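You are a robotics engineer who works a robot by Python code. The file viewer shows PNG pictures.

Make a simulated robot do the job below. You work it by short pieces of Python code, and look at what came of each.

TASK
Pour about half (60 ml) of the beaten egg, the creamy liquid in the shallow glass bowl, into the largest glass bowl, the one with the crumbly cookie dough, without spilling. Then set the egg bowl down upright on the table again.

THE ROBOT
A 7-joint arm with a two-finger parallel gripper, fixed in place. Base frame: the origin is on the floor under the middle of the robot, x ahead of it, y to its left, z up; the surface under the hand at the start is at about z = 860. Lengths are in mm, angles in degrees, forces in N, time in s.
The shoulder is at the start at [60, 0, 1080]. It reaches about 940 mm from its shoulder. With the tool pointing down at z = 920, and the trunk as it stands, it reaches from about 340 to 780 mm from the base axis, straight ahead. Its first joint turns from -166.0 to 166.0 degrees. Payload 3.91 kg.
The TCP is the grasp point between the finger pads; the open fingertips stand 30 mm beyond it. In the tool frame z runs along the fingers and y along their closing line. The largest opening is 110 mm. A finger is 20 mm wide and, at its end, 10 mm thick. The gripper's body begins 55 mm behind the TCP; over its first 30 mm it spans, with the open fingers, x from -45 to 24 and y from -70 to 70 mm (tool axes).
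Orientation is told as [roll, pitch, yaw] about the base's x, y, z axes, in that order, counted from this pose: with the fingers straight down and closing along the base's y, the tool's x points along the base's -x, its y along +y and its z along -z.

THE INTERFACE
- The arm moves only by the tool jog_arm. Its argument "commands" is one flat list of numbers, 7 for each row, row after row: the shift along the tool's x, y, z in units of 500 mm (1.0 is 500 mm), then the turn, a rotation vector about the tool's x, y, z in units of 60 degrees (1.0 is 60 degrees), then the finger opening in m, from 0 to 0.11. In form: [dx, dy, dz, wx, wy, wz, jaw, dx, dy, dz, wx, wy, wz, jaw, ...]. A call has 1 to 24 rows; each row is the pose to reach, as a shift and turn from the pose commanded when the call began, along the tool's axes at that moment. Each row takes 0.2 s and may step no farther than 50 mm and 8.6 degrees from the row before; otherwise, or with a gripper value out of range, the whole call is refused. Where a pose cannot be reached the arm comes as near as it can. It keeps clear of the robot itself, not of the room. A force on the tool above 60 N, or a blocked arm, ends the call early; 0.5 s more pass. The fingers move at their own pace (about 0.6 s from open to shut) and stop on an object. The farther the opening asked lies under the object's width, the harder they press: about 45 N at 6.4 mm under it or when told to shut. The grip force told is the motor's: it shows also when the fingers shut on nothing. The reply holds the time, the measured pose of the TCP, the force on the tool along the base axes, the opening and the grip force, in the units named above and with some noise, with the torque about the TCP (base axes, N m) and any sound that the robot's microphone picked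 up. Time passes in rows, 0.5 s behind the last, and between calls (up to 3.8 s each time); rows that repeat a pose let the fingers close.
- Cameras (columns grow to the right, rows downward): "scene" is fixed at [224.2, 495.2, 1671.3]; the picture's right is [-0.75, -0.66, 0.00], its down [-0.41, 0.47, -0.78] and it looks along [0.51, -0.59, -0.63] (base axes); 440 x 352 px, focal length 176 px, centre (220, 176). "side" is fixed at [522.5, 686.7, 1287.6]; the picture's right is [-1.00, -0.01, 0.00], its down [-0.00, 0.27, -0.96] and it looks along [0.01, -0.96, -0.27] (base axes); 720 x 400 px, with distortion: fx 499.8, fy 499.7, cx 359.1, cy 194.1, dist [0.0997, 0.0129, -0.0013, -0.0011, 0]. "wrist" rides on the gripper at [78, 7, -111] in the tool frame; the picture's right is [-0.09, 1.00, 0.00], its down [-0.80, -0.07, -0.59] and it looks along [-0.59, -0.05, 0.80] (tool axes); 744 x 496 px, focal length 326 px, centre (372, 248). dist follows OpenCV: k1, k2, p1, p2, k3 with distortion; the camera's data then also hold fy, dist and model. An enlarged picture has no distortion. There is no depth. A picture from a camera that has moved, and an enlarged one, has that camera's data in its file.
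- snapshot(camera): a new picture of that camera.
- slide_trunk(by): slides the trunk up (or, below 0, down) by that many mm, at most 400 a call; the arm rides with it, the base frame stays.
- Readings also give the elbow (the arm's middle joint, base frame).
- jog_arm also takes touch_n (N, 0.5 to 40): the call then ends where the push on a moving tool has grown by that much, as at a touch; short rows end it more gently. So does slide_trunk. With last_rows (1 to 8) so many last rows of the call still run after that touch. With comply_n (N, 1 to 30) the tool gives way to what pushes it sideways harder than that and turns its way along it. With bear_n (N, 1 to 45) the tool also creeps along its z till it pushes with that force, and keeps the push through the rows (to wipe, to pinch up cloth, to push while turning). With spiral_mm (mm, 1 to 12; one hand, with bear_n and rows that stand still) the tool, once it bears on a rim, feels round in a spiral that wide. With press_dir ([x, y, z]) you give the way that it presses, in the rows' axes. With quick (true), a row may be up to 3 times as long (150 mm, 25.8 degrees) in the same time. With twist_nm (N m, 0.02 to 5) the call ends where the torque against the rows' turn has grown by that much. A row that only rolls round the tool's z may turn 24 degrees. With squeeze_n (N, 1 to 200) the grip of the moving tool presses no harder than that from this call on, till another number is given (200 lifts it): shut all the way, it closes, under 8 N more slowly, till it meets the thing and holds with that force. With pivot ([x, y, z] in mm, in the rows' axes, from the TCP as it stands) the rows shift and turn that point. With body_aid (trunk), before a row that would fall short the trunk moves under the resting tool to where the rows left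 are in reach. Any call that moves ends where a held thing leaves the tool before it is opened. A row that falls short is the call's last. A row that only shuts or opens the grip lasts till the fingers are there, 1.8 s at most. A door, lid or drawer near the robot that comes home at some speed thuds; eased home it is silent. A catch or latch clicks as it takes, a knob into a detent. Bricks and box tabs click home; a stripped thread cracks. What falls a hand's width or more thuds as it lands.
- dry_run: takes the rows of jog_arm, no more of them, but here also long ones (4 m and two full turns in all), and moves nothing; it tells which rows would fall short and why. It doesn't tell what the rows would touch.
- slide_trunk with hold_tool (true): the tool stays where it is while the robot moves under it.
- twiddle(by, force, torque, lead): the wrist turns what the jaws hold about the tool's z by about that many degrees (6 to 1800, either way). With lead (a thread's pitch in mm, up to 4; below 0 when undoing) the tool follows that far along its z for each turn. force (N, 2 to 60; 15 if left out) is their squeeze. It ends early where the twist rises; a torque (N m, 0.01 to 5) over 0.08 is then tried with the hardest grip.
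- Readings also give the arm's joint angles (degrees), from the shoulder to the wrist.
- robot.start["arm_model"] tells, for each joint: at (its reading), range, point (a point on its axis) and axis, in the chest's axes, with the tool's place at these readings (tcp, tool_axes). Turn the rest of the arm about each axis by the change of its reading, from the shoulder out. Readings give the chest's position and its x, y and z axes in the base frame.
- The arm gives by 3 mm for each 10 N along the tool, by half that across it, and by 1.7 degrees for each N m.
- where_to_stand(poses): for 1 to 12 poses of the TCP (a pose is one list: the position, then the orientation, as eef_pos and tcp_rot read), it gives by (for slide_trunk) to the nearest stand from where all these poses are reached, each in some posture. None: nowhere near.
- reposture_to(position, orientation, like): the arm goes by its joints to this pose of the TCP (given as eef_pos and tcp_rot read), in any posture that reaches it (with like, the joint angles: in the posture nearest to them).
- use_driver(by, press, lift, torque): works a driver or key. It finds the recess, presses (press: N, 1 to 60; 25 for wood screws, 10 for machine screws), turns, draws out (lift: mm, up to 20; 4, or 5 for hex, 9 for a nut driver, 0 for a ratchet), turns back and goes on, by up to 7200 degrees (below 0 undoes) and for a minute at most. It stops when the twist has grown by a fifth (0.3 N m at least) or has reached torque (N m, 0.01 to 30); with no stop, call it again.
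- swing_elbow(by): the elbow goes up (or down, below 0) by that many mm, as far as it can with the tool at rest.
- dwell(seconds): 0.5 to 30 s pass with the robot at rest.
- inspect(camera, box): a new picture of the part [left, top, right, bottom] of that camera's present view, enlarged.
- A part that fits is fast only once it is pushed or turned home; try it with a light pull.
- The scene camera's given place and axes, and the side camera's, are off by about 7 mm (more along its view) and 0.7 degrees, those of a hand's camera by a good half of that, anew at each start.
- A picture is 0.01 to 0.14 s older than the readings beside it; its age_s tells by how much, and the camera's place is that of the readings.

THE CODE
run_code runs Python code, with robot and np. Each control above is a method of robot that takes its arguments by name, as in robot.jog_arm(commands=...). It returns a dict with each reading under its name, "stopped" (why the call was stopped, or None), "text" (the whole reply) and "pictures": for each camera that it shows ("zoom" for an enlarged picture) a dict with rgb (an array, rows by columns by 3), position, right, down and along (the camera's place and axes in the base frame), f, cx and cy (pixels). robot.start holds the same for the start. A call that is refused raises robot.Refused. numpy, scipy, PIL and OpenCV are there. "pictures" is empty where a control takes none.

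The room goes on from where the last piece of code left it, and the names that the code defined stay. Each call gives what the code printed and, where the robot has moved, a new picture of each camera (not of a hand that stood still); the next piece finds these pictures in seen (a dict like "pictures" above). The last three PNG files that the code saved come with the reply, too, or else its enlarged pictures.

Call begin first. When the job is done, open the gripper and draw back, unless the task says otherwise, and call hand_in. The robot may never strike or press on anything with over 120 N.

Request:
begin()

```text
The code runs in /workdir/runs/start0.
t: 0.0
eef_pos: [291.9, -411.0, 1286.2]
tcp_rot: [0.1, -0.1, 0.0]
wrist_force: [-0.7, 0.1, 0.7]
torque: [0.0, 0.01, 0.0]
grip_width: 110.0
gripper_force: 0.0
joint angles: [55.5, 13.2, -6.4, 74.8, 1.5, 92.0, -61.8]
elbow: [126.1, -102.6, 1443.2]
trunk travel left (down, up): [-525.0, 85.0]
chest position: [-0.5, -0.9, 1079.8]
chest axes: [[1.0, 0.0, 0.0], [0.0, 1.0, 0.0001], [0.0, -0.0001, 1.0]]
at 0 s; pictures: scene, wrist, side
```

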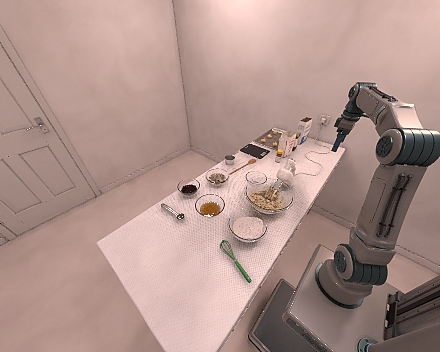

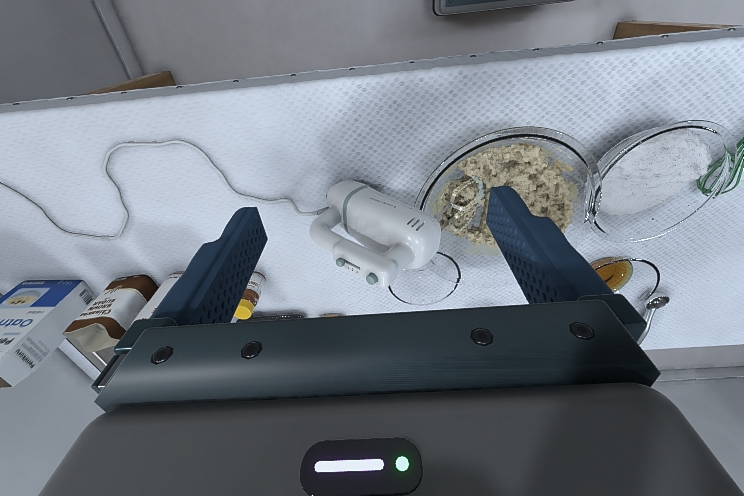

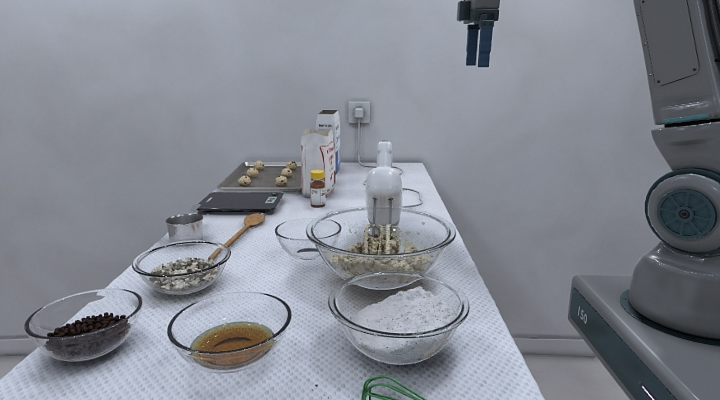

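```python
print(robot.start.keys())
print(robot.start['arm_model'])
for k,v in robot.start['pictures'].items():
    print(k,{a:b for a,b in v.items() if a!='rgb'})
from PIL import Image
def save(p,name):
    Image.fromarray(np.asarray(p['rgb']).astype(np.uint8)).save(name)
r=robot.inspect(camera='side',box=[140,260,320,390]); save(r['pictures']['zoom'],'a.png')
r=robot.inspect(camera='side',box=[250,130,490,330]); save(r['pictures']['zoom'],'b.png')
r=robot.inspect(camera='scene',box=[150,130,320,290]); save(r['pictures']['zoom'],'c.png')
print(r['text'])
```

```text
dict_keys(['stopped', 'text', 't', 'eef_pos', 'tcp_rot', 'wrist_force', 'torque', 'grip_width', 'gripper_force', 'joint angles', 'elbow', 'trunk travel left (down, up)', 'chest position', 'chest axes', 'pictures', 'arm_model'])
{'at': [55.54, 13.23, -6.44, 74.85, 1.47, 92.0, -61.76], 'range': [[-164.0, 164.0], [-84.0, 118.0], [-147.0, 147.0], [2.0, 147.0], [-164.0, 164.0], [-115.0, 115.0], [-172.0, 172.0]], 'point': [[60.0, 0.1, -159.9], [60.0, 0.1, 0.1], [74.8, -21.5, 111.0], [126.4, -104.2, 361.4], [179.6, -201.2, 403.1], [292.1, -410.7, 411.4], [292.1, -410.7, 341.4]], 'axis': [[0.0, -0.0001, -1.0], [0.8245, 0.5658, 0.0], [0.1295, -0.1887, 0.9735], [0.8811, 0.4722, -0.0257], [0.4729, -0.8804, 0.0349], [0.881, 0.4732, 0.0], [0.0, -0.0001, -1.0]], 'slides': [False, False, False, False, False, False, False], 'tcp': [292.1, -410.7, 206.4], 'tool_axes': [[-1.0, -0.0001, 0.0], [-0.0001, 1.0, -0.0001], [0.0, -0.0001, -1.0]]}
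scene {'position': array([ 224.2,  495.2, 1671.3]), 'right': array([-0.753, -0.658,  0.   ]), 'down': array([-0.4134,  0.4732, -0.7779]), 'along': array([ 0.5118, -0.5858, -0.6284]), 'f': 175.7, 'cx': 220.0, 'cy': 176.0, 'age_s': 0.038}
wrist {'position': array([ 213.5, -404.2, 1397.6]), 'right': array([ 8.700e-02,  9.962e-01, -4.000e-04]), 'down': array([ 0.8011, -0.0697,  0.5944]), 'along': array([ 0.5922, -0.052 , -0.8041]), 'f': 325.6, 'cx': 372.0, 'cy': 248.0, 'age_s': 0.025}
side {'position': array([ 522.5,  686.7, 1287.6]), 'right': array([-0.9999, -0.0114,  0.    ]), 'down': array([-0.0031,  0.2727, -0.9621]), 'along': array([ 0.0109, -0.962 , -0.2727]), 'f': 499.8, 'cx': 359.1, 'cy': 194.1, 'fy': 499.7, 'dist': array([ 0.0997,  0.0129, -0.0013, -0.0011,  0.    ]), 'model': 'radial', 'age_s': 0.025}
2.20 times; it has an f, cx and cy of its own
at 0 s; pictures: a.png, b.png, c.png
```

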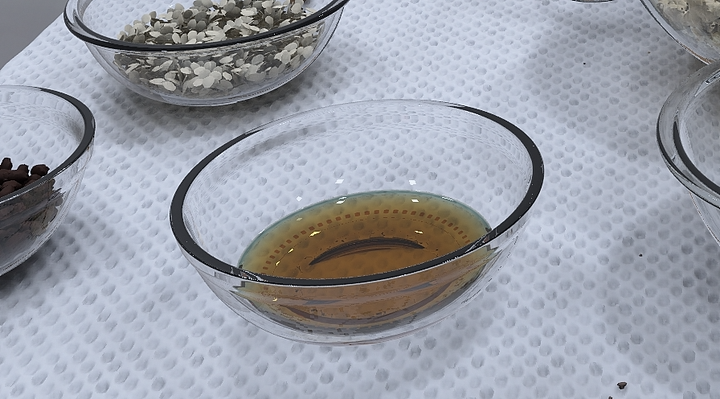

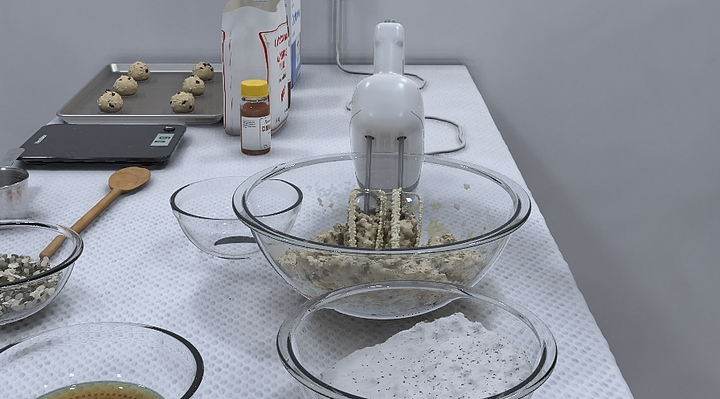

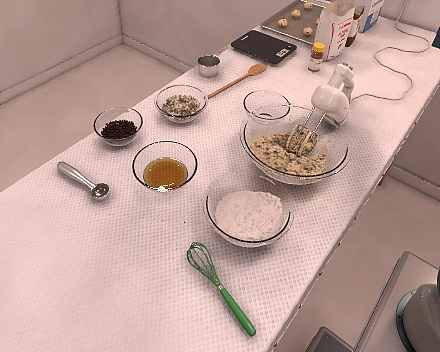

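```python
import cv2
from scipy.spatial.transform import Rotation as Rot
def ray(p,u,v):
    if 'dist' in p and p.get('dist') is not None:
        K=np.array([[p['f'],0,p['cx']],[0,p.get('fy',p['f']),p['cy']],[0,0,1.]])
        x,y=cv2.undistortPoints(np.array([[[u,v]]],float),K,np.array(p['dist'],float))[0,0]
    else:
        x=(u-p['cx'])/p['f']; y=(v-p['cy'])/p['f']
    d=x*np.array(p['right'])+y*np.array(p['down'])+np.array(p['along'])
    return np.array(p['position'],float),d/np.linalg.norm(d)
def onz(p,u,v,z):
    o,d=ray(p,u,v); return o+d*(z-o[2])/d[2]
def proj(p,P):
    P=np.atleast_2d(P)-np.array(p['position'])
    x=P@np.array(p['right']);y=P@np.array(p['down']);z=P@np.array(p['along'])
    x=x/z;y=y/z
    if 'dist' in p and p.get('dist') is not None:
        k1,k2,p1,p2,k3=p['dist'];r2=x*x+y*y;f=1+k1*r2+k2*r2*r2+k3*r2**3
        x,y=x*f+2*p1*x*y+p2*(r2+2*x*x), y*f+p1*(r2+2*y*y)+2*p2*x*y
    return np.stack([p['cx']+p['f']*x,p['cy']+p.get('fy',p['f'])*y],1)
def tri(obs):
    A=np.zeros((3,3));b=np.zeros(3)
    for p,u,v in obs:
        o,d=ray(p,u,v);M=np.eye(3)-np.outer(d,d);A+=M;b+=M@o
    return np.linalg.solve(A,b)
S0=robot.start['pictures']
print('egg',tri([(S0['side'],229,320),(S0['scene'],210,205)]))
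print('big',tri([(S0['side'],381,231),(S0['scene'],269,195)]))
print('flour',tri([(S0['side'],398,302),(S0['scene'],248,226)]))
print('oats',tri([(S0['side'],181,258),(S0['scene'],217,175)]))
print('choc',tri([(S0['side'],84,311),(S0['scene'],188,186)]))
print('empty',tri([(S0['side'],308,229),(S0['scene'],257,177)]))
r=robot.inspect(camera='side',box=[265,200,385,280]); save(r['pictures']['zoom'],'a.png')
r=robot.inspect(camera='scene',box=[170,160,300,260]); save(r['pictures']['zoom'],'b.png')
r=robot.inspect(camera='wrist',box=[300,100,744,340]); save(r['pictures']['zoom'],'c.png')
```

```text
egg [722.01479219  15.35002651 900.5011821 ]
big [ 487.58375622 -234.12592071  949.91316695]
flour [468.82207179   3.66798463 923.22122571]
oats [ 875.90046211 -217.85156588  901.05330321]
choc [938.77551179  -4.60418677 906.79147806]
empty [ 650.5101845  -381.82892961  902.15364235]
at 0 s; pictures: a.png, b.png, c.png
```

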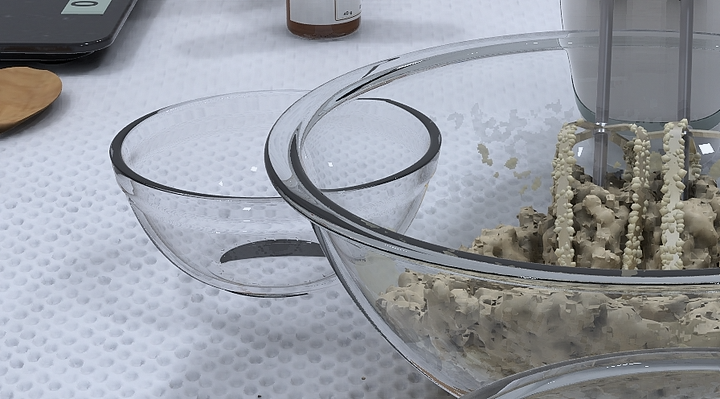

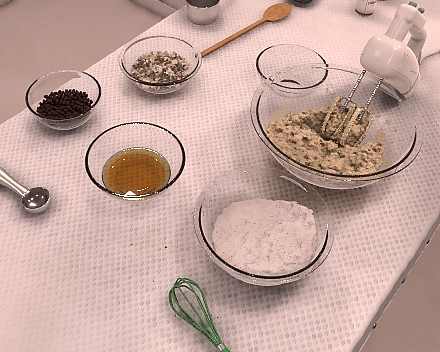

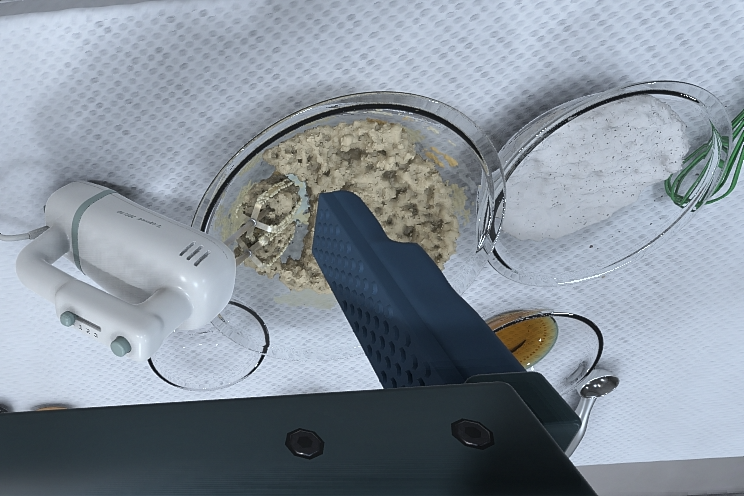

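```python
R0=np.diag([-1.,1,-1])
def Rof(rpy): return Rot.from_euler('xyz',rpy,degrees=True).as_matrix()@R0
def rpy_of(R): return Rot.from_matrix(R@R0.T).as_euler('xyz',degrees=True)
st={'p':np.array(robot.start['eef_pos'],float),'R':Rof(robot.start['tcp_rot']),'jaw':0.11,'last':robot.start}
def rows_for(poses,jaw=None):
    out=[]
    for q in poses:
        p,R=q[0],q[1]
        j=q[2] if len(q)>2 else (st['jaw'] if jaw is None else jaw)
        d=st['R'].T@(np.array(p)-st['p'])/500
        w=Rot.from_matrix(st['R'].T@R).as_rotvec(degrees=True)/60
        out+=list(d)+list(w)+[j]
    return [float(x) for x in out]
def brief(r):
    print('t',r['t'],'pos',r['eef_pos'],'rot',r['tcp_rot'],'F',r['wrist_force'],'T',r['torque'],'w',r['grip_width'],r['gripper_force'],'stop',r['stopped'])
def run(poses,jaw=None,quiet=False,**kw):
    r=robot.jog_arm(commands=rows_for(poses,jaw),**kw)
    st['last']=r
    q=poses[-1]
    st['jaw']=q[2] if len(q)>2 else (st['jaw'] if jaw is None else jaw)
    pm=np.array(r['eef_pos'],float)
    if r['stopped'] or np.linalg.norm(pm-q[0])>6:
        print('!!',r['text'])
        st['p']=pm; st['R']=Rof(r['tcp_rot'])
    else:
        st['p']=np.array(q[0],float); st['R']=q[1]
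    if not quiet: brief(r)
    return r
def interp(p0,R0_,p1,R1,step=30,astep=6,ease=False,n=None):
    w=Rot.from_matrix(R1@R0_.T).as_rotvec()
    if n is None:
        k=1.57 if ease else 1
        n=int(max(1,np.ceil(k*max(np.linalg.norm(np.array(p1)-p0)/step,np.degrees(np.linalg.norm(w))/astep))))
    out=[]
    for i in range(1,n+1):
        s=i/n
        if ease: s=(1-np.cos(np.pi*s))/2
        out.append((p0+(np.array(p1)-p0)*s,Rot.from_rotvec(w*s).as_matrix()@R0_))
    return out
def go(p,R=None,jaw=None,step=35,astep=6,ease=False,**kw):
    if R is None: R=st['R']
    R=np.array(R,float)
    if R.shape==(3,): R=Rof(R)
    ps=interp(st['p'],st['R'],np.array(p,float),R,step,astep,ease)
    for i in range(0,len(ps),24):
        r=run(ps[i:i+24],jaw,quiet=(i+24<len(ps)),**kw)
        if r['stopped']: break
    return r
def dry(poses):
    r=robot.dry_run(commands=rows_for(poses)); print(r['text']); return r
r=go([480,-60,1280],[0,0,0])
r=go([560,15,1110],[0,0,0])
print(r['text'])
```

```text
t 3.0 pos [480.9, -61.1, 1278.0] rot [0.0, 0.0, 0.0] F [-1.2, -0.1, -0.4] T [0.03, -0.01, -0.01] w 110.0 0.0 stop None
t 4.7 pos [559.3, 14.8, 1106.7] rot [0.1, 0.0, 0.0] F [-0.5, -0.2, -0.5] T [0.01, -0.01, 0.03] w 110.0 0.1 stop None
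t: 4.7
eef_pos: [559.3, 14.8, 1106.7]
tcp_rot: [0.1, 0.0, 0.0]
wrist_force: [-0.5, -0.2, -0.5]
torque: [0.01, -0.01, 0.03]
grip_width: 110.0
gripper_force: 0.1
joint angles: [14.4, 21.2, 20.8, 94.6, -8.1, 65.8, 8.5]
elbow: [226.7, -30.1, 1424.2]
joints allow a turn about the tool's z of: [180.0, -220.0]
trunk travel left (down, up): [-525.0, 85.0]
chest position: [-0.8, -1.0, 1080.0]
chest axes: [[1.0, 0.0, 0.0003], [0.0, 1.0, 0.0002], [-0.0003, -0.0002, 1.0]]
at 5 s; pictures: scene, wrist, side
```

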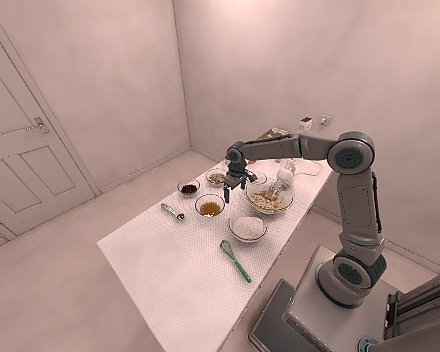

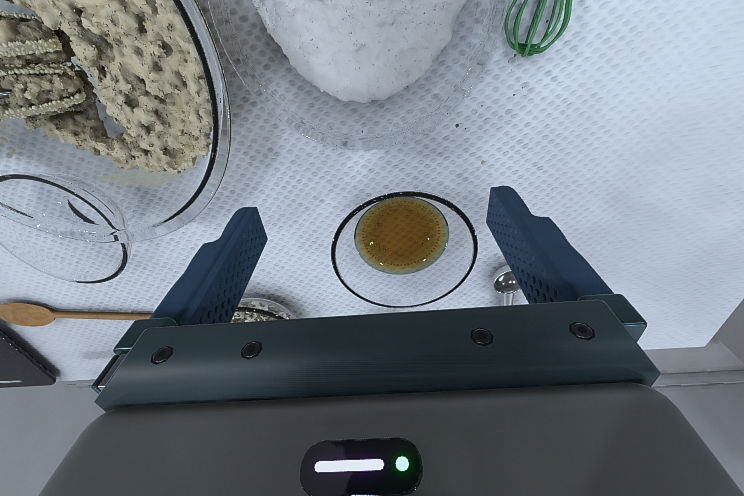

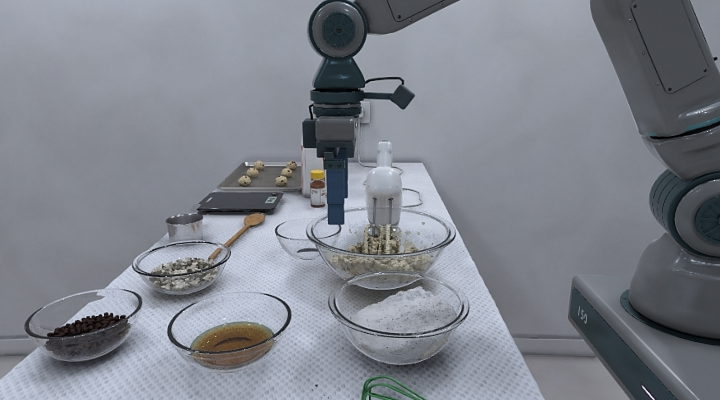

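```python
V={}
V['w1']=robot.inspect(camera='wrist',box=[310,180,505,320])['pictures']['zoom']; save(V['w1'],'a.png')
V['s1']=robot.inspect(camera='side',box=[155,285,305,375])['pictures']['zoom']; save(V['s1'],'b.png')
V['c1']=robot.inspect(camera='scene',box=[180,180,245,232])['pictures']['zoom']; save(V['c1'],'c.png')
for k,v in V.items(): print(k,v['rgb'].shape,{a:b for a,b in v.items() if a!='rgb'})
```

```text
w1 (496, 744, 3) {'position': array([ 481.6,   20.9, 1218.5]), 'right': array([ 0.0888,  0.996 , -0.001 ]), 'down': array([ 0.8012, -0.0709,  0.5942]), 'along': array([ 0.5918, -0.0536, -0.8043]), 'f': 1153.6, 'cx': 246.2, 'cy': 240.9, 'age_s': 0.036}
s1 (399, 720, 3) {'position': array([ 522.5,  686.7, 1287.6]), 'right': array([-0.9999, -0.0114,  0.    ]), 'down': array([-0.0031,  0.2727, -0.9621]), 'along': array([ 0.0109, -0.962 , -0.2727]), 'f': 2228.4, 'cx': 924.5, 'cy': -397.9, 'age_s': 0.036}
c1 (352, 440, 3) {'position': array([ 224.2,  495.2, 1671.3]), 'right': array([-0.753, -0.658,  0.   ]), 'down': array([-0.4134,  0.4732, -0.7779]), 'along': array([ 0.5118, -0.5858, -0.6284]), 'f': 1189.5, 'cx': 270.8, 'cy': -27.1, 'age_s': 0.049}
at 5 s; pictures: a.png, b.png, c.png
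```

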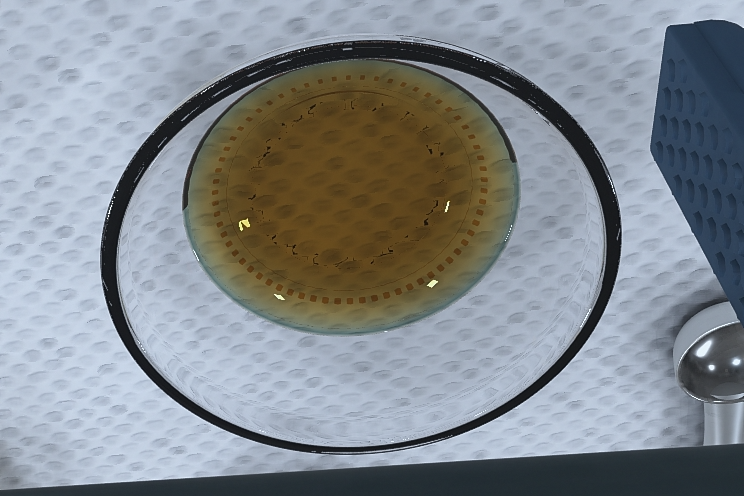

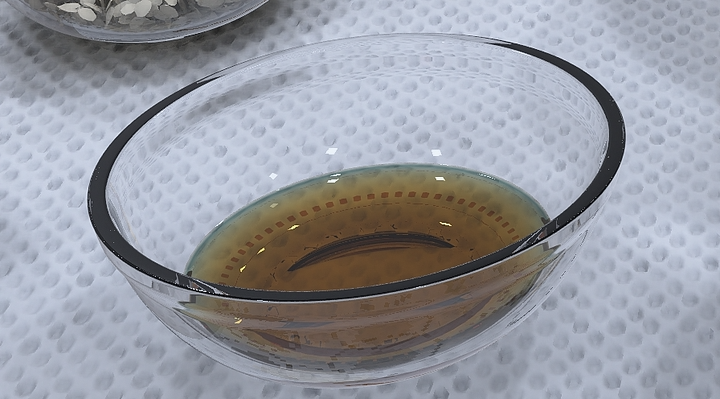

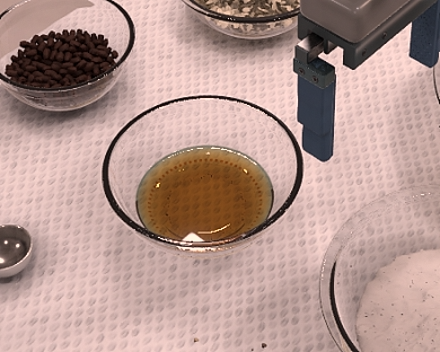

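```python
def zoom_at(cam,P,rad,name=None,base=None):
    b=base if base is not None else robot.snapshot(camera=cam)['pictures'][cam]
    H,W=b['rgb'].shape[:2]
    a=np.linspace(0,2*np.pi,24)
    pts=np.array(P)+rad*np.stack([np.cos(a),np.sin(a),0*a],1)
    uv=proj(b,np.vstack([pts,np.array(P)+[0,0,-rad*0.6]]))
    l,t=uv.min(0);r_,bt=uv.max(0)
    box=[int(max(0,l)),int(max(0,t)),int(min(W,r_)),int(min(H,bt))]
    z=robot.inspect(camera=cam,box=box)['pictures']['zoom']
    if name: save(z,name)
    return z
E=np.array([720,15,912.])
go([720,15,1060],[0,0,0])
V['w2']=zoom_at('wrist',E,100,'a.png')
go([720,105,1080],[0,0,-90])
V['w3']=zoom_at('wrist',E,100,'b.png')
print(st['last']['text'])
```

```text
t 6.2 pos [719.0, 16.4, 1055.7] rot [0.1, 0.0, 0.0] F [0.1, -0.2, -0.1] T [-0.01, -0.06, 0.0] w 110.0 0.1 stop None
t 9.6 pos [720.1, 106.0, 1077.8] rot [-0.4, -0.1, -90.1] F [0.5, -0.8, -0.1] T [-0.04, 0.0, -0.05] w 110.0 0.0 stop None
t: 9.6
eef_pos: [720.1, 106.0, 1077.8]
tcp_rot: [-0.4, -0.1, -90.1]
wrist_force: [0.5, -0.8, -0.1]
torque: [-0.04, 0.0, -0.05]
grip_width: 110.0
gripper_force: 0.0
joint angles: [-9.3, 50.5, -0.7, 47.3, 0.6, 82.5, 98.9]
elbow: [374.0, 52.4, 1293.8]
joints allow a turn about the tool's z of: [80.0, -290.0]
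trunk travel left (down, up): [-525.0, 85.0]
chest position: [-0.4, -0.5, 1080.0]
chest axes: [[1.0, 0.0, -0.0001], [0.0, 1.0, -0.0003], [0.0001, 0.0003, 1.0]]
at 10 s; pictures: scene, wrist, side, a.png, b.png
```

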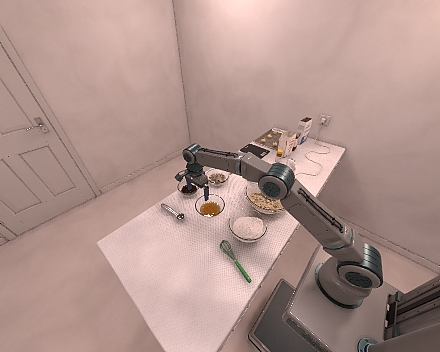

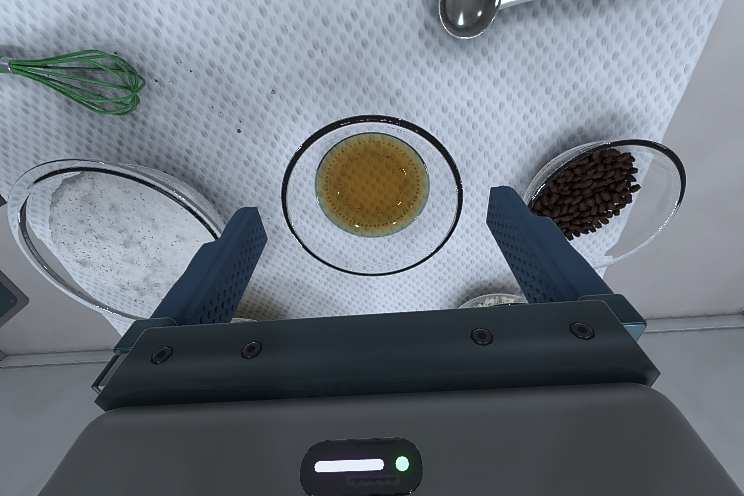

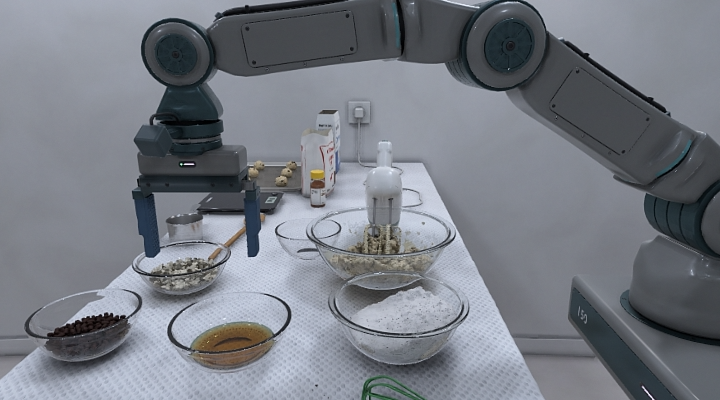

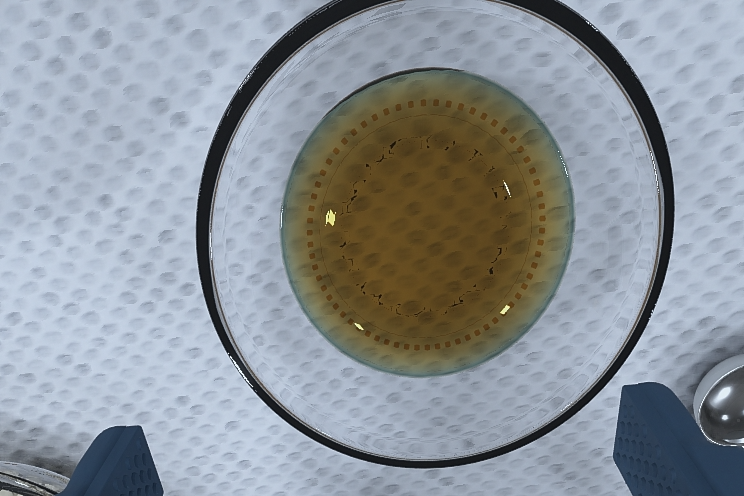

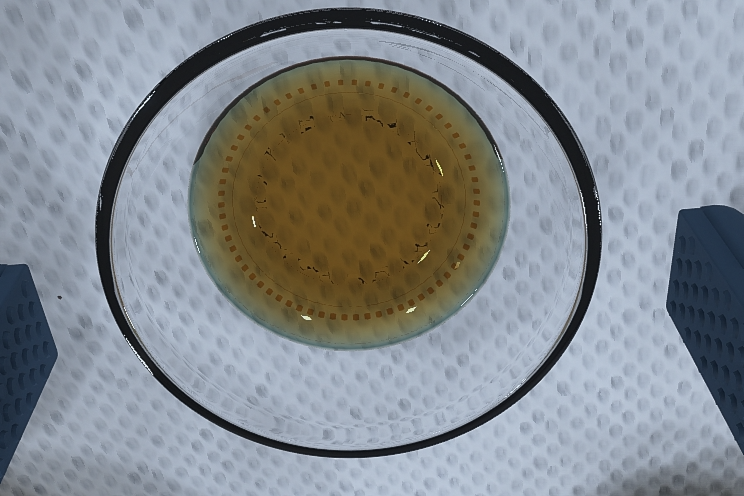

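```python
from scipy.optimize import least_squares
from scipy.ndimage import map_coordinates
def radial_edge(p,c,kind,rmin,rmax,n=72):
    im=p['rgb'].astype(float); H,W=im.shape[:2]
    g=im.mean(2)
    pts=[]
    for a in np.linspace(0,2*np.pi,n,endpoint=False):
        rr=np.arange(rmin,rmax,0.5)
        u=c[0]+rr*np.cos(a);v=c[1]+rr*np.sin(a)
        ok=(u>0)&(u<W-1)&(v>0)&(v<H-1)
        u=u[ok];v=v[ok]
        if len(u)<10: continue
        if kind=='rim':
            s=map_coordinates(g,[v,u],order=1)
            d=np.where(s<70)[0]
            if len(d)==0: continue
            i=d[0]
            while i<len(s)-1 and s[i]<100: i+=1
            if i>=len(s)-2: continue
            pts.append((u[i]+.5,v[i]+.5))
        else:
            s=map_coordinates(im[...,2]-im[...,1],[v,u],order=1)
            b=map_coordinates(im[...,2],[v,u],order=1)
            d=np.where((s>10)&(b>140))[0]
            if len(d)==0: continue
            pts.append((u[d[0]]+.5,v[d[0]]+.5))
    return np.array(pts)
def circ_res(x,obs):
    res=[]
    for p,pts in obs:
        for u,v in pts:
            P=onz(p,u,v,x[2]); res.append(np.hypot(P[0]-x[0],P[1]-x[1])-x[3])
    return np.array(res)
def fitc(obs,x0):
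    s=least_squares(circ_res,x0,args=(obs,),loss='cauchy',f_scale=0.5); r=circ_res(s.x,obs)
    return s.x.round(1),np.median(abs(r)).round(2)
rim={'w1':radial_edge(V['w1'],(360,250),'rim',185,290),'w2':radial_edge(V['w2'],(435,220),'rim',200,270),'w3':radial_edge(V['w3'],(348,232),'rim',195,280)}
liq={'w1':radial_edge(V['w1'],(352,196),'l',120,190),'w2':radial_edge(V['w2'],(428,222),'l',130,180),'w3':radial_edge(V['w3'],(349,203),'l',130,180)}
rim['s1']=np.array([(87,197),(98,160),(150,107),(220,69),(400,33),(500,38),(580,69),(625,130),(610,178),(540,243),(440,283),(300,303),(200,293),(130,262),(96,228)])
print('rim all wrist',fitc([(V[k],rim[k]) for k in ['w1','w2','w3']],[720,15,912,85]))
print('rim w1w2',fitc([(V[k],rim[k]) for k in ['w1','w2']],[720,15,912,85]))
print('rim +side',fitc([(V[k],rim[k]) for k in ['w1','w2','w3','s1']],[720,15,912,85]))
print('liq',fitc([(V[k],liq[k]) for k in ['w1','w2','w3']],[720,15,880,55]))
print('liq12',fitc([(V[k],liq[k]) for k in ['w1','w2']],[720,15,880,55]))
def fitz(p,pts,z):
    s=least_squares(lambda x:circ_res([x[0],x[1],z,x[2]],[(p,pts)]),[720,15,70],loss='cauchy',f_scale=.5);return s.x.round(1)
for z in (910,915,920):
    print(z,[fitz(V[k],rim[k],z) for k in rim])
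for z in (875,880,885):
    print(z,[fitz(V[k],liq[k],z) for k in liq])
```

```text
rim all wrist (array([713.1,  36. , 929.3,  81.8]), np.float64(0.49))
rim w1w2 (array([714.4,  36.4, 925.1,  83.3]), np.float64(0.18))
rim +side (array([713.1,  36. , 929.3,  81.8]), np.float64(0.65))
liq (array([713.1,  35.9, 892.5,  58.1]), np.float64(0.31))
liq12 (array([714.4,  36.5, 887.7,  59.2]), np.float64(0.1))
910 [array([729.8,  37.6,  85.2]), array([719.1,  37.2,  88.4]), array([712.3,  24.4,  88.3]), array([716.2,  26.8,  86.7])]
915 [array([722.4,  37. ,  86.3]), array([717.5,  36.9,  86.7]), array([712.6,  27.3,  86.8]), array([713.7,  35.5,  85.5])]
920 [array([721.7,  37. ,  82.4]), array([716. ,  36.7,  85. ]), array([712.9,  30.1,  85.2]), array([711.1,  44.3,  84.4])]
875 [array([720.2,  37.2,  64.2]), array([717.7,  37. ,  61.8]), array([712.6,  26.8,  61.7])]
880 [array([719.8,  36.9,  60.6]), array([716.4,  36.8,  60.7]), array([712.8,  29.2,  60.7])]
885 [array([716.3,  36.6,  59.7]), array([715.1,  36.5,  59.7]), array([713. ,  31.7,  59.8])]
at 10 s; pictures: none, as the robot has not moved
```

```python
# table height by photometric match of two wrist views
def ortho(p,z,x0,x1,y0,y1,res=0.5):
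    xs=np.arange(x0,x1,res);ys=np.arange(y0,y1,res)
    X,Y=np.meshgrid(xs,ys,indexing='ij')
    uv=proj(p,np.stack([X.ravel(),Y.ravel(),np.full(X.size,z)],1))-.5
    return cv2.remap(p['rgb'].astype(np.uint8),uv[:,0].reshape(X.shape).astype(np.float32),uv[:,1].reshape(X.shape).astype(np.float32),cv2.INTER_LINEAR)
def hp(a):
    g=a.astype(np.float32).mean(2); return cv2.GaussianBlur(g,(0,0),1)-cv2.GaussianBlur(g,(0,0),12)
best=[]
for z in np.arange(845,875,1.):
    a=hp(ortho(V['w1'],z,690,760,-75,-45));b=hp(ortho(V['w2'],z,690,760,-75,-45))
    best.append((z,round(float(np.corrcoef(a.ravel(),b.ravel())[0,1]),2)))
print(best)
s=robot.inspect(camera='side',box=[160,290,300,378])['pictures']['zoom'];V['s2']=s
im=cv2.resize(s['rgb'].astype(np.uint8),None,fx=2,fy=2,interpolation=cv2.INTER_CUBIC)
im=np.clip((im.astype(float)-80)*1.9,0,255).astype(np.uint8)
Image.fromarray(im).save('a.png');print({a:b for a,b in s.items() if a!='rgb'})
```

```text
[(np.float64(845.0), -0.1), (np.float64(846.0), -0.1), (np.float64(847.0), -0.1), (np.float64(848.0), -0.1), (np.float64(849.0), -0.11), (np.float64(850.0), -0.11), (np.float64(851.0), -0.11), (np.float64(852.0), -0.11), (np.float64(853.0), -0.11), (np.float64(854.0), -0.1), (np.float64(855.0), -0.1), (np.float64(856.0), -0.09), (np.float64(857.0), -0.09), (np.float64(858.0), -0.08), (np.float64(859.0), -0.07), (np.float64(860.0), -0.06), (np.float64(861.0), -0.06), (np.float64(862.0), -0.05), (np.float64(863.0), -0.04), (np.float64(864.0), -0.02), (np.float64(865.0), -0.01), (np.float64(866.0), -0.0), (np.float64(867.0), 0.0), (np.float64(868.0), 0.01), (np.float64(869.0), 0.02), (np.float64(870.0), 0.03), (np.float64(871.0), 0.04), (np.float64(872.0), 0.04), (np.float64(873.0), 0.05), (np.float64(874.0), 0.06)]
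{'position': array([ 522.5,  686.7, 1287.6]), 'right': array([-0.9999, -0.0114,  0.    ]), 'down': array([-0.0031,  0.2727, -0.9621]), 'along': array([ 0.0109, -0.962 , -0.2727]), 'f': 2280.7, 'cx': 937.9, 'cy': -429.8, 'age_s': 0.022}
at 10 s; pictures: a.png
```

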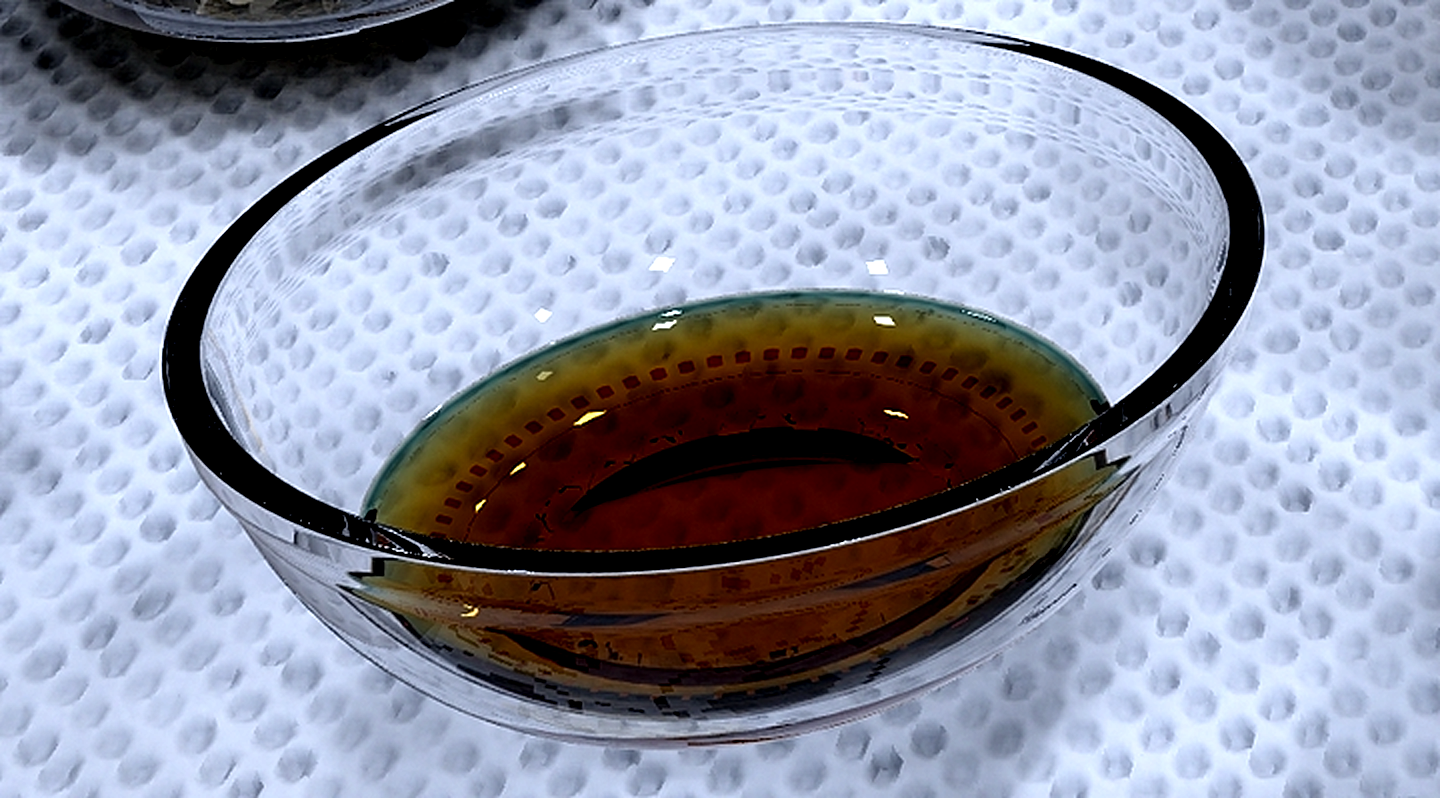

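```python
rim2=np.array([(162,365),(190,280),(280,185),(390,120),(600,45),(820,22),(1000,35),(1130,80),(1230,160),(1264,235),(1235,325),(1150,410),(1000,497),(800,553),(600,573),(450,568),(300,527),(200,458)])/2
for z in (918,921,925):
    c=fitz(V['s2'],rim2,z);print(z,c)
c=fitz(V['s2'],rim2,922)
sil=np.array([(205,480),(238,520),(270,570),(330,630),(400,682),(480,718),(560,738),(650,748),(740,746),(830,728),(930,690),(1020,635),(1090,575),(1140,515),(1185,445),(1200,400),(1230,350)])/2
for z in range(922,852,-5):
    d=[np.hypot(*(onz(V['s2'],u,v,z)[:2]-c[:2])) for u,v in sil]
    print(z,round(min(d[:7]),1),round(min(d[7:]),1),np.argmin(d[:7]),7+np.argmin(d[7:]))
V['w3f']=robot.snapshot(camera='wrist')['pictures']['wrist']
print(onz(V['w3f'],239.5,131.5,860),onz(V['w3f'],273.5,91.5,860))
z=robot.inspect(camera='wrist',box=[170,60,320,160])['pictures']['zoom'];V['sp3']=z;save(z,'a.png')
```

```text
918 [712.   41.1  84.6]
921 [710.5  46.3  83.9]
925 [708.4  53.3  83. ]
922 85.5 85.7 0 16
917 82.7 82.4 0 16
912 80.4 79.9 1 16
907 77.8 76.8 1 15
902 76.1 74.4 1 15
897 74.0 72.8 2 15
892 71.1 70.4 3 13
887 67.9 66.9 3 13
882 64.0 63.1 4 12
877 58.8 58.3 6 11
872 52.6 52.5 6 7
867 46.8 45.6 6 7
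862 41.5 38.4 6 8
857 37.1 31.1 6 8
[585.69565631  95.72116895 860.        ] [629.43405088 128.59073392 860.        ]
at 10 s; pictures: a.png
```

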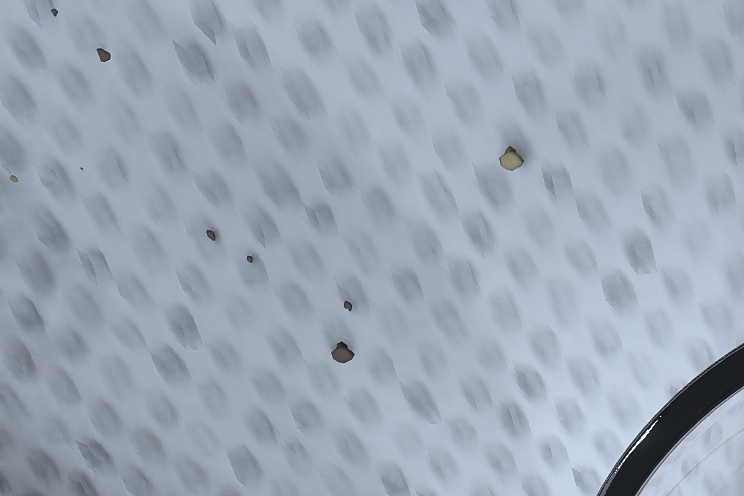

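```python
go([600,0,1200],[0,0,-90])
go([490,-180,1190],[0,0,-90])
V['b1']=robot.snapshot(camera='wrist')['pictures']['wrist']
V['b1z']=robot.inspect(camera='wrist',box=[180,30,570,320])['pictures']['zoom'];save(V['b1z'],'a.png')
go([470,-200,1200],[0,0,0])
V['b2']=robot.snapshot(camera='wrist')['pictures']['wrist']
V['b2z']=robot.inspect(camera='wrist',box=[100,0,560,310])['pictures']['zoom'];save(V['b2z'],'b.png')
V['bs']=robot.inspect(camera='side',box=[290,130,470,300])['pictures']['zoom'];save(V['bs'],'c.png')
```

```text
t 11.5 pos [597.4, -1.1, 1197.1] rot [-0.2, 0.1, -89.8] F [0.4, -0.1, -0.1] T [0.01, 0.01, 0.02] w 110.0 0.0 stop None
t 13.3 pos [491.3, -179.3, 1190.4] rot [-0.2, 0.1, -89.8] F [0.8, 0.1, 0.4] T [-0.04, 0.01, 0.01] w 110.0 0.0 stop None
t 16.7 pos [470.8, -201.3, 1201.4] rot [-0.1, -0.1, 0.1] F [-0.7, 0.1, -0.7] T [0.03, 0.01, -0.02] w 110.0 0.1 stop None
at 17 s; pictures: scene, wrist, side, a.png, b.png, c.png
```

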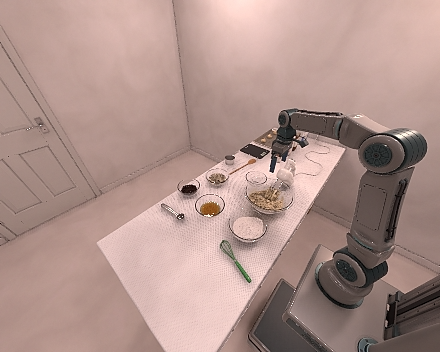

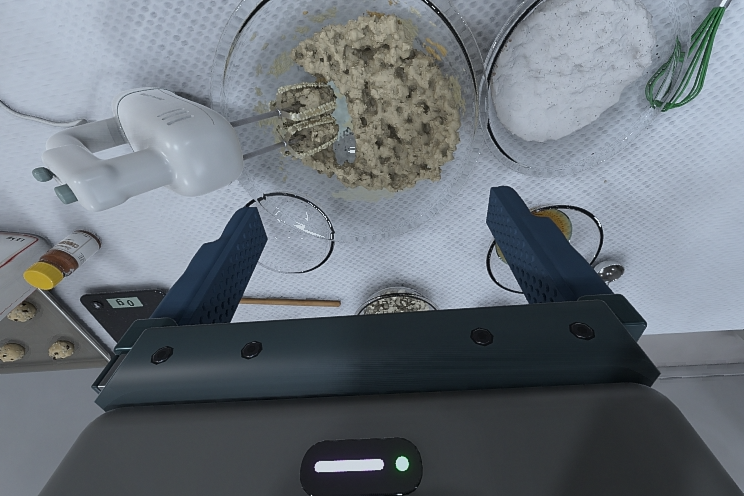

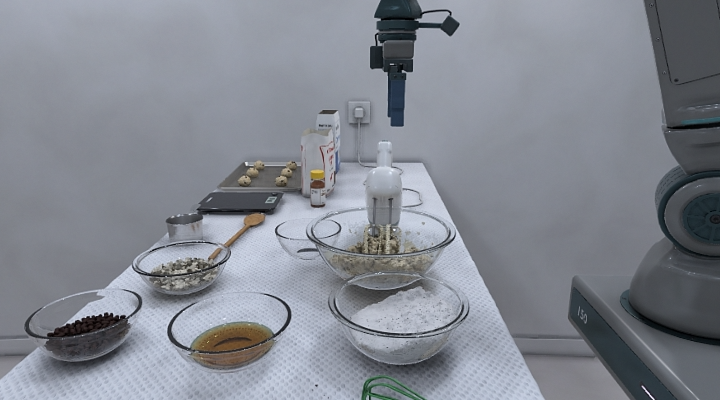

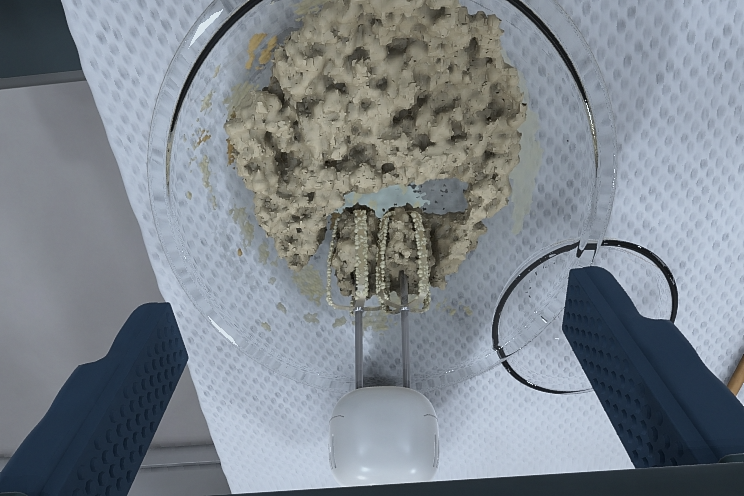

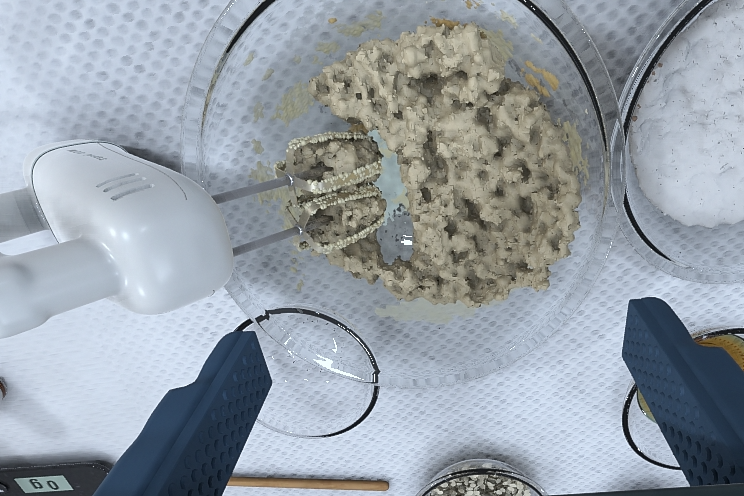

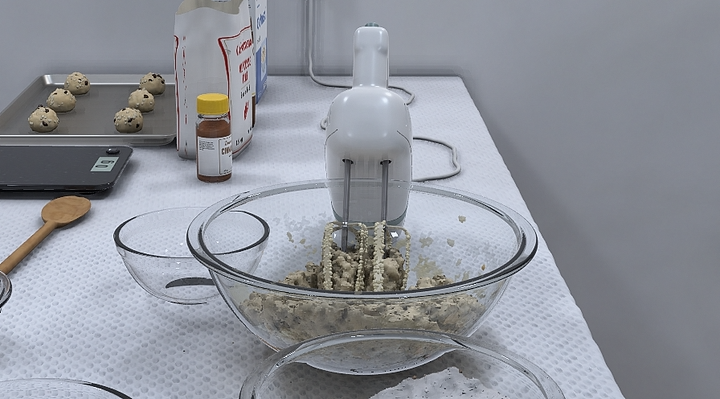

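```python
b1=np.array([(147,170),(155,90),(190,10),(585,25),(612,100),(618,170),(607,230),(160,245),(200,320),(240,355),(300,385),(470,378)])
b2=np.array([(180,130),(190,65),(220,8),(585,25),(615,90),(626,170),(605,260),(540,340),(450,382),(380,386),(300,360),(250,322)])
bs=np.array([(186,238),(205,210),(270,187),(450,188),(515,210),(538,242),(515,270),(440,293),(360,299),(270,290),(205,265)])
print(fitc([(V['b1z'],b1),(V['b2z'],b2),(V['bs'],bs)],[487,-200,960,135]))
print(fitc([(V['b1z'],b1),(V['b2z'],b2)],[487,-200,960,135]))
print('shaft/body',tri([(V['b1z'],359,388),(V['b2z'],214,199),(V['bs'],385,162)]),tri([(V['b1z'],406,388),(V['b2z'],234,250),(V['bs'],347,162)]))
print('beater top',tri([(V['b1z'],359,308),(V['b2z'],290,181)]))
print('beater tip',tri([(V['b1z'],360,208),(V['b2z'],380,166)]))
print('dough',tri([(V['b1z'],400,45),(V['b2z'],545,200)]))
print('speck',tri([(V['sp3'],342,352),(V['s1'],0,0)]) if 0 else '')
print('mixer top',onz(V['bs'],370,25,1080),onz(V['b2'],65,193,1080),tri([(V['bs'],370,25),(V['b2'],65,193)]))
```

```text
(array([ 495.4, -229.5,  960.3,  145.9]), np.float64(1.56))
(array([ 494.5, -225.8,  976.5,  138.5]), np.float64(0.72))
shaft/body [ 470.1835054  -340.04480163  987.8434281 ] [ 503.51058657 -339.88152521  988.32283244]
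beater top [ 474.46164152 -299.38240553  953.02111267]
beater tip [ 480.33025761 -244.56214219  904.83204984]
dough [ 508.05298339 -135.02532865  945.68012257]
speck 
mixer top [ 475.08796847 -523.09040071 1080.        ] [ 490.47317812 -446.38358561 1080.        ] [ 480.73548417 -425.6756009  1097.79499517]
at 17 s; pictures: none, as the robot has not moved
```

```python
Rg=Rof([-22,0,0]); G=np.array([714,116.,924])
go([650,60,1180],[0,0,0],jaw=0.036)
go(G-90*Rg[:,2],Rg,step=25)
for i in range(4):
    r=robot.dwell(seconds=10); brief(r)
print(r['text'])
V['g0']=robot.snapshot(camera='wrist')['pictures']['wrist']
```

```text
t 19.2 pos [648.1, 63.6, 1179.0] rot [-0.1, 0.1, -0.1] F [0.2, 0.1, 0.7] T [0.01, 0.01, -0.02] w 36.0 0.0 stop None
t 21.5 pos [713.3, 150.0, 1005.4] rot [-22.0, 0.2, 0.3] F [-0.2, -0.6, 0.3] T [-0.04, 0.0, 0.0] w 36.0 0.0 stop None
t 31.5 pos [713.6, 150.1, 1004.9] rot [-22.0, 0.2, 0.4] F [-0.6, 0.2, 0.2] T [0.0, 0.04, 0.0] w 36.0 0.1 stop None
t 41.5 pos [713.6, 150.1, 1004.9] rot [-22.0, 0.2, 0.4] F [0.3, 0.4, -0.6] T [0.0, 0.0, 0.03] w 36.0 0.1 stop None
t 51.5 pos [713.6, 150.1, 1004.9] rot [-22.0, 0.2, 0.4] F [0.3, -0.5, -0.2] T [-0.04, -0.01, 0.0] w 36.0 0.0 stop None
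t 61.5 pos [713.6, 150.1, 1004.9] rot [-22.0, 0.2, 0.3] F [1.3, 0.4, -1.4] T [0.01, -0.01, 0.03] w 36.0 0.0 stop None
t: 61.5
eef_pos: [713.6, 150.1, 1004.9]
tcp_rot: [-22.0, 0.2, 0.3]
wrist_force: [1.3, 0.4, -1.4]
mean force: [-0.04, -0.08, -0.02]
torque: [0.01, -0.01, 0.03]
grip_width: 36.0
gripper_force: 0.0
joint angles: [-18.5, 58.3, 1.7, 46.2, -22.2, 83.7, 23.2]
elbow: [382.8, 110.1, 1247.8]
trunk travel left (down, up): [-525.0, 85.0]
chest position: [-0.4, -0.7, 1079.7]
chest axes: [[1.0, 0.0, -0.0001], [0.0, 1.0, -0.0002], [0.0001, 0.0002, 1.0]]
at 62 s; pictures: scene, wrist, side
```

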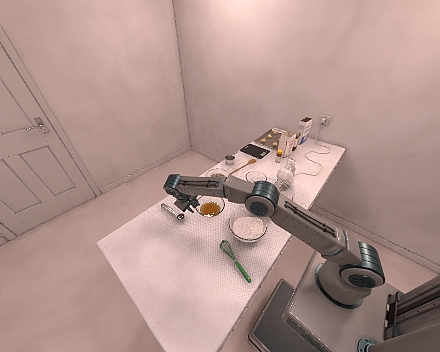

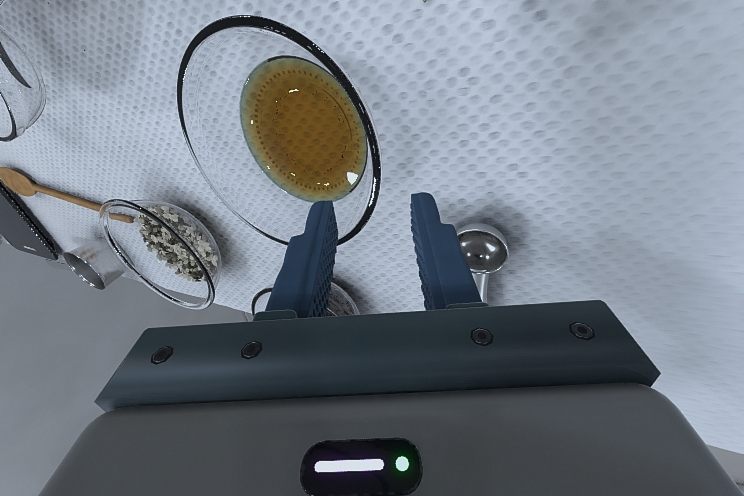

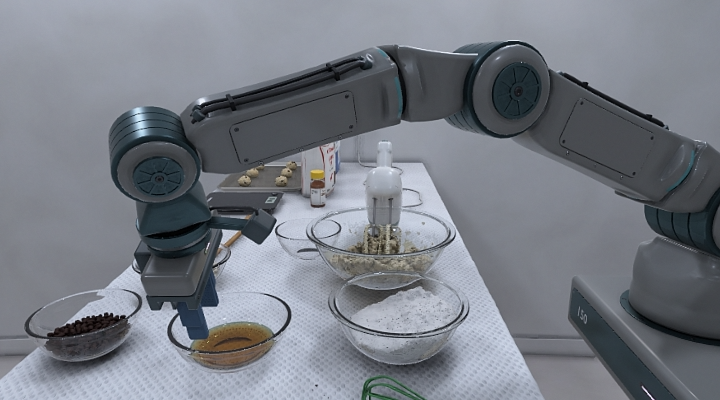

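```python
import time
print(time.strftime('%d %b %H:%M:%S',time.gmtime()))
def weigh(n=3,s=30):
    f=np.array([robot.dwell(seconds=s)['mean force'] for i in range(n)]);print('meanF',f.mean(0).round(3),'z:',f[:,2]);return f
f0=weigh(4)
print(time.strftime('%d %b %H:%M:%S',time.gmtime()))
rr=robot.inspect(camera='wrist',box=[150,0,480,260]);V['w4']=rr['pictures']['zoom']
rim['w4']=radial_edge(V['w4'],proj(V['w4'],[714,36,925])[0],'rim',150,290)
def overlay(p,curves,name,pts=None,scale=1):
    im=cv2.resize(p['rgb'].astype(np.uint8),None,fx=scale,fy=scale,interpolation=cv2.INTER_CUBIC).copy()
    for c,col in curves:
        for u,v in proj(p,c):
            if abs(u)<5000 and abs(v)<5000: cv2.circle(im,(int(u*scale),int(v*scale)),1,col,-1)
    if pts is not None:
        for u,v in pts: cv2.circle(im,(int(u*scale),int(v*scale)),2,(0,255,0),-1)
    Image.fromarray(im).save(name)
def circle(c,r,n=90,R=np.eye(3)):
    a=np.linspace(0,2*np.pi,n,endpoint=False);return np.array(c)+(R@np.stack([r*np.cos(a),r*np.sin(a),0*a])).T
pm=np.array(r['eef_pos']);Rm=Rof(r['tcp_rot'])
tips=np.array([pm+Rm@np.array([x,y,30]) for x in(-10,10) for y in (-28,-18,18,28)])
overlay(V['w4'],[(circle([714,36,925],83.3),(255,0,0)),(circle([714,36,888],59.2),(255,0,255)),(tips,(255,255,0))],'a.png',scale=2)
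```

```text
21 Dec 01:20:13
meanF [-0.008 -0.005 -0.002] z: [-0.01 -0.03  0.04 -0.01]
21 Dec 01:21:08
at 182 s; pictures: scene, wrist, side, a.png
```

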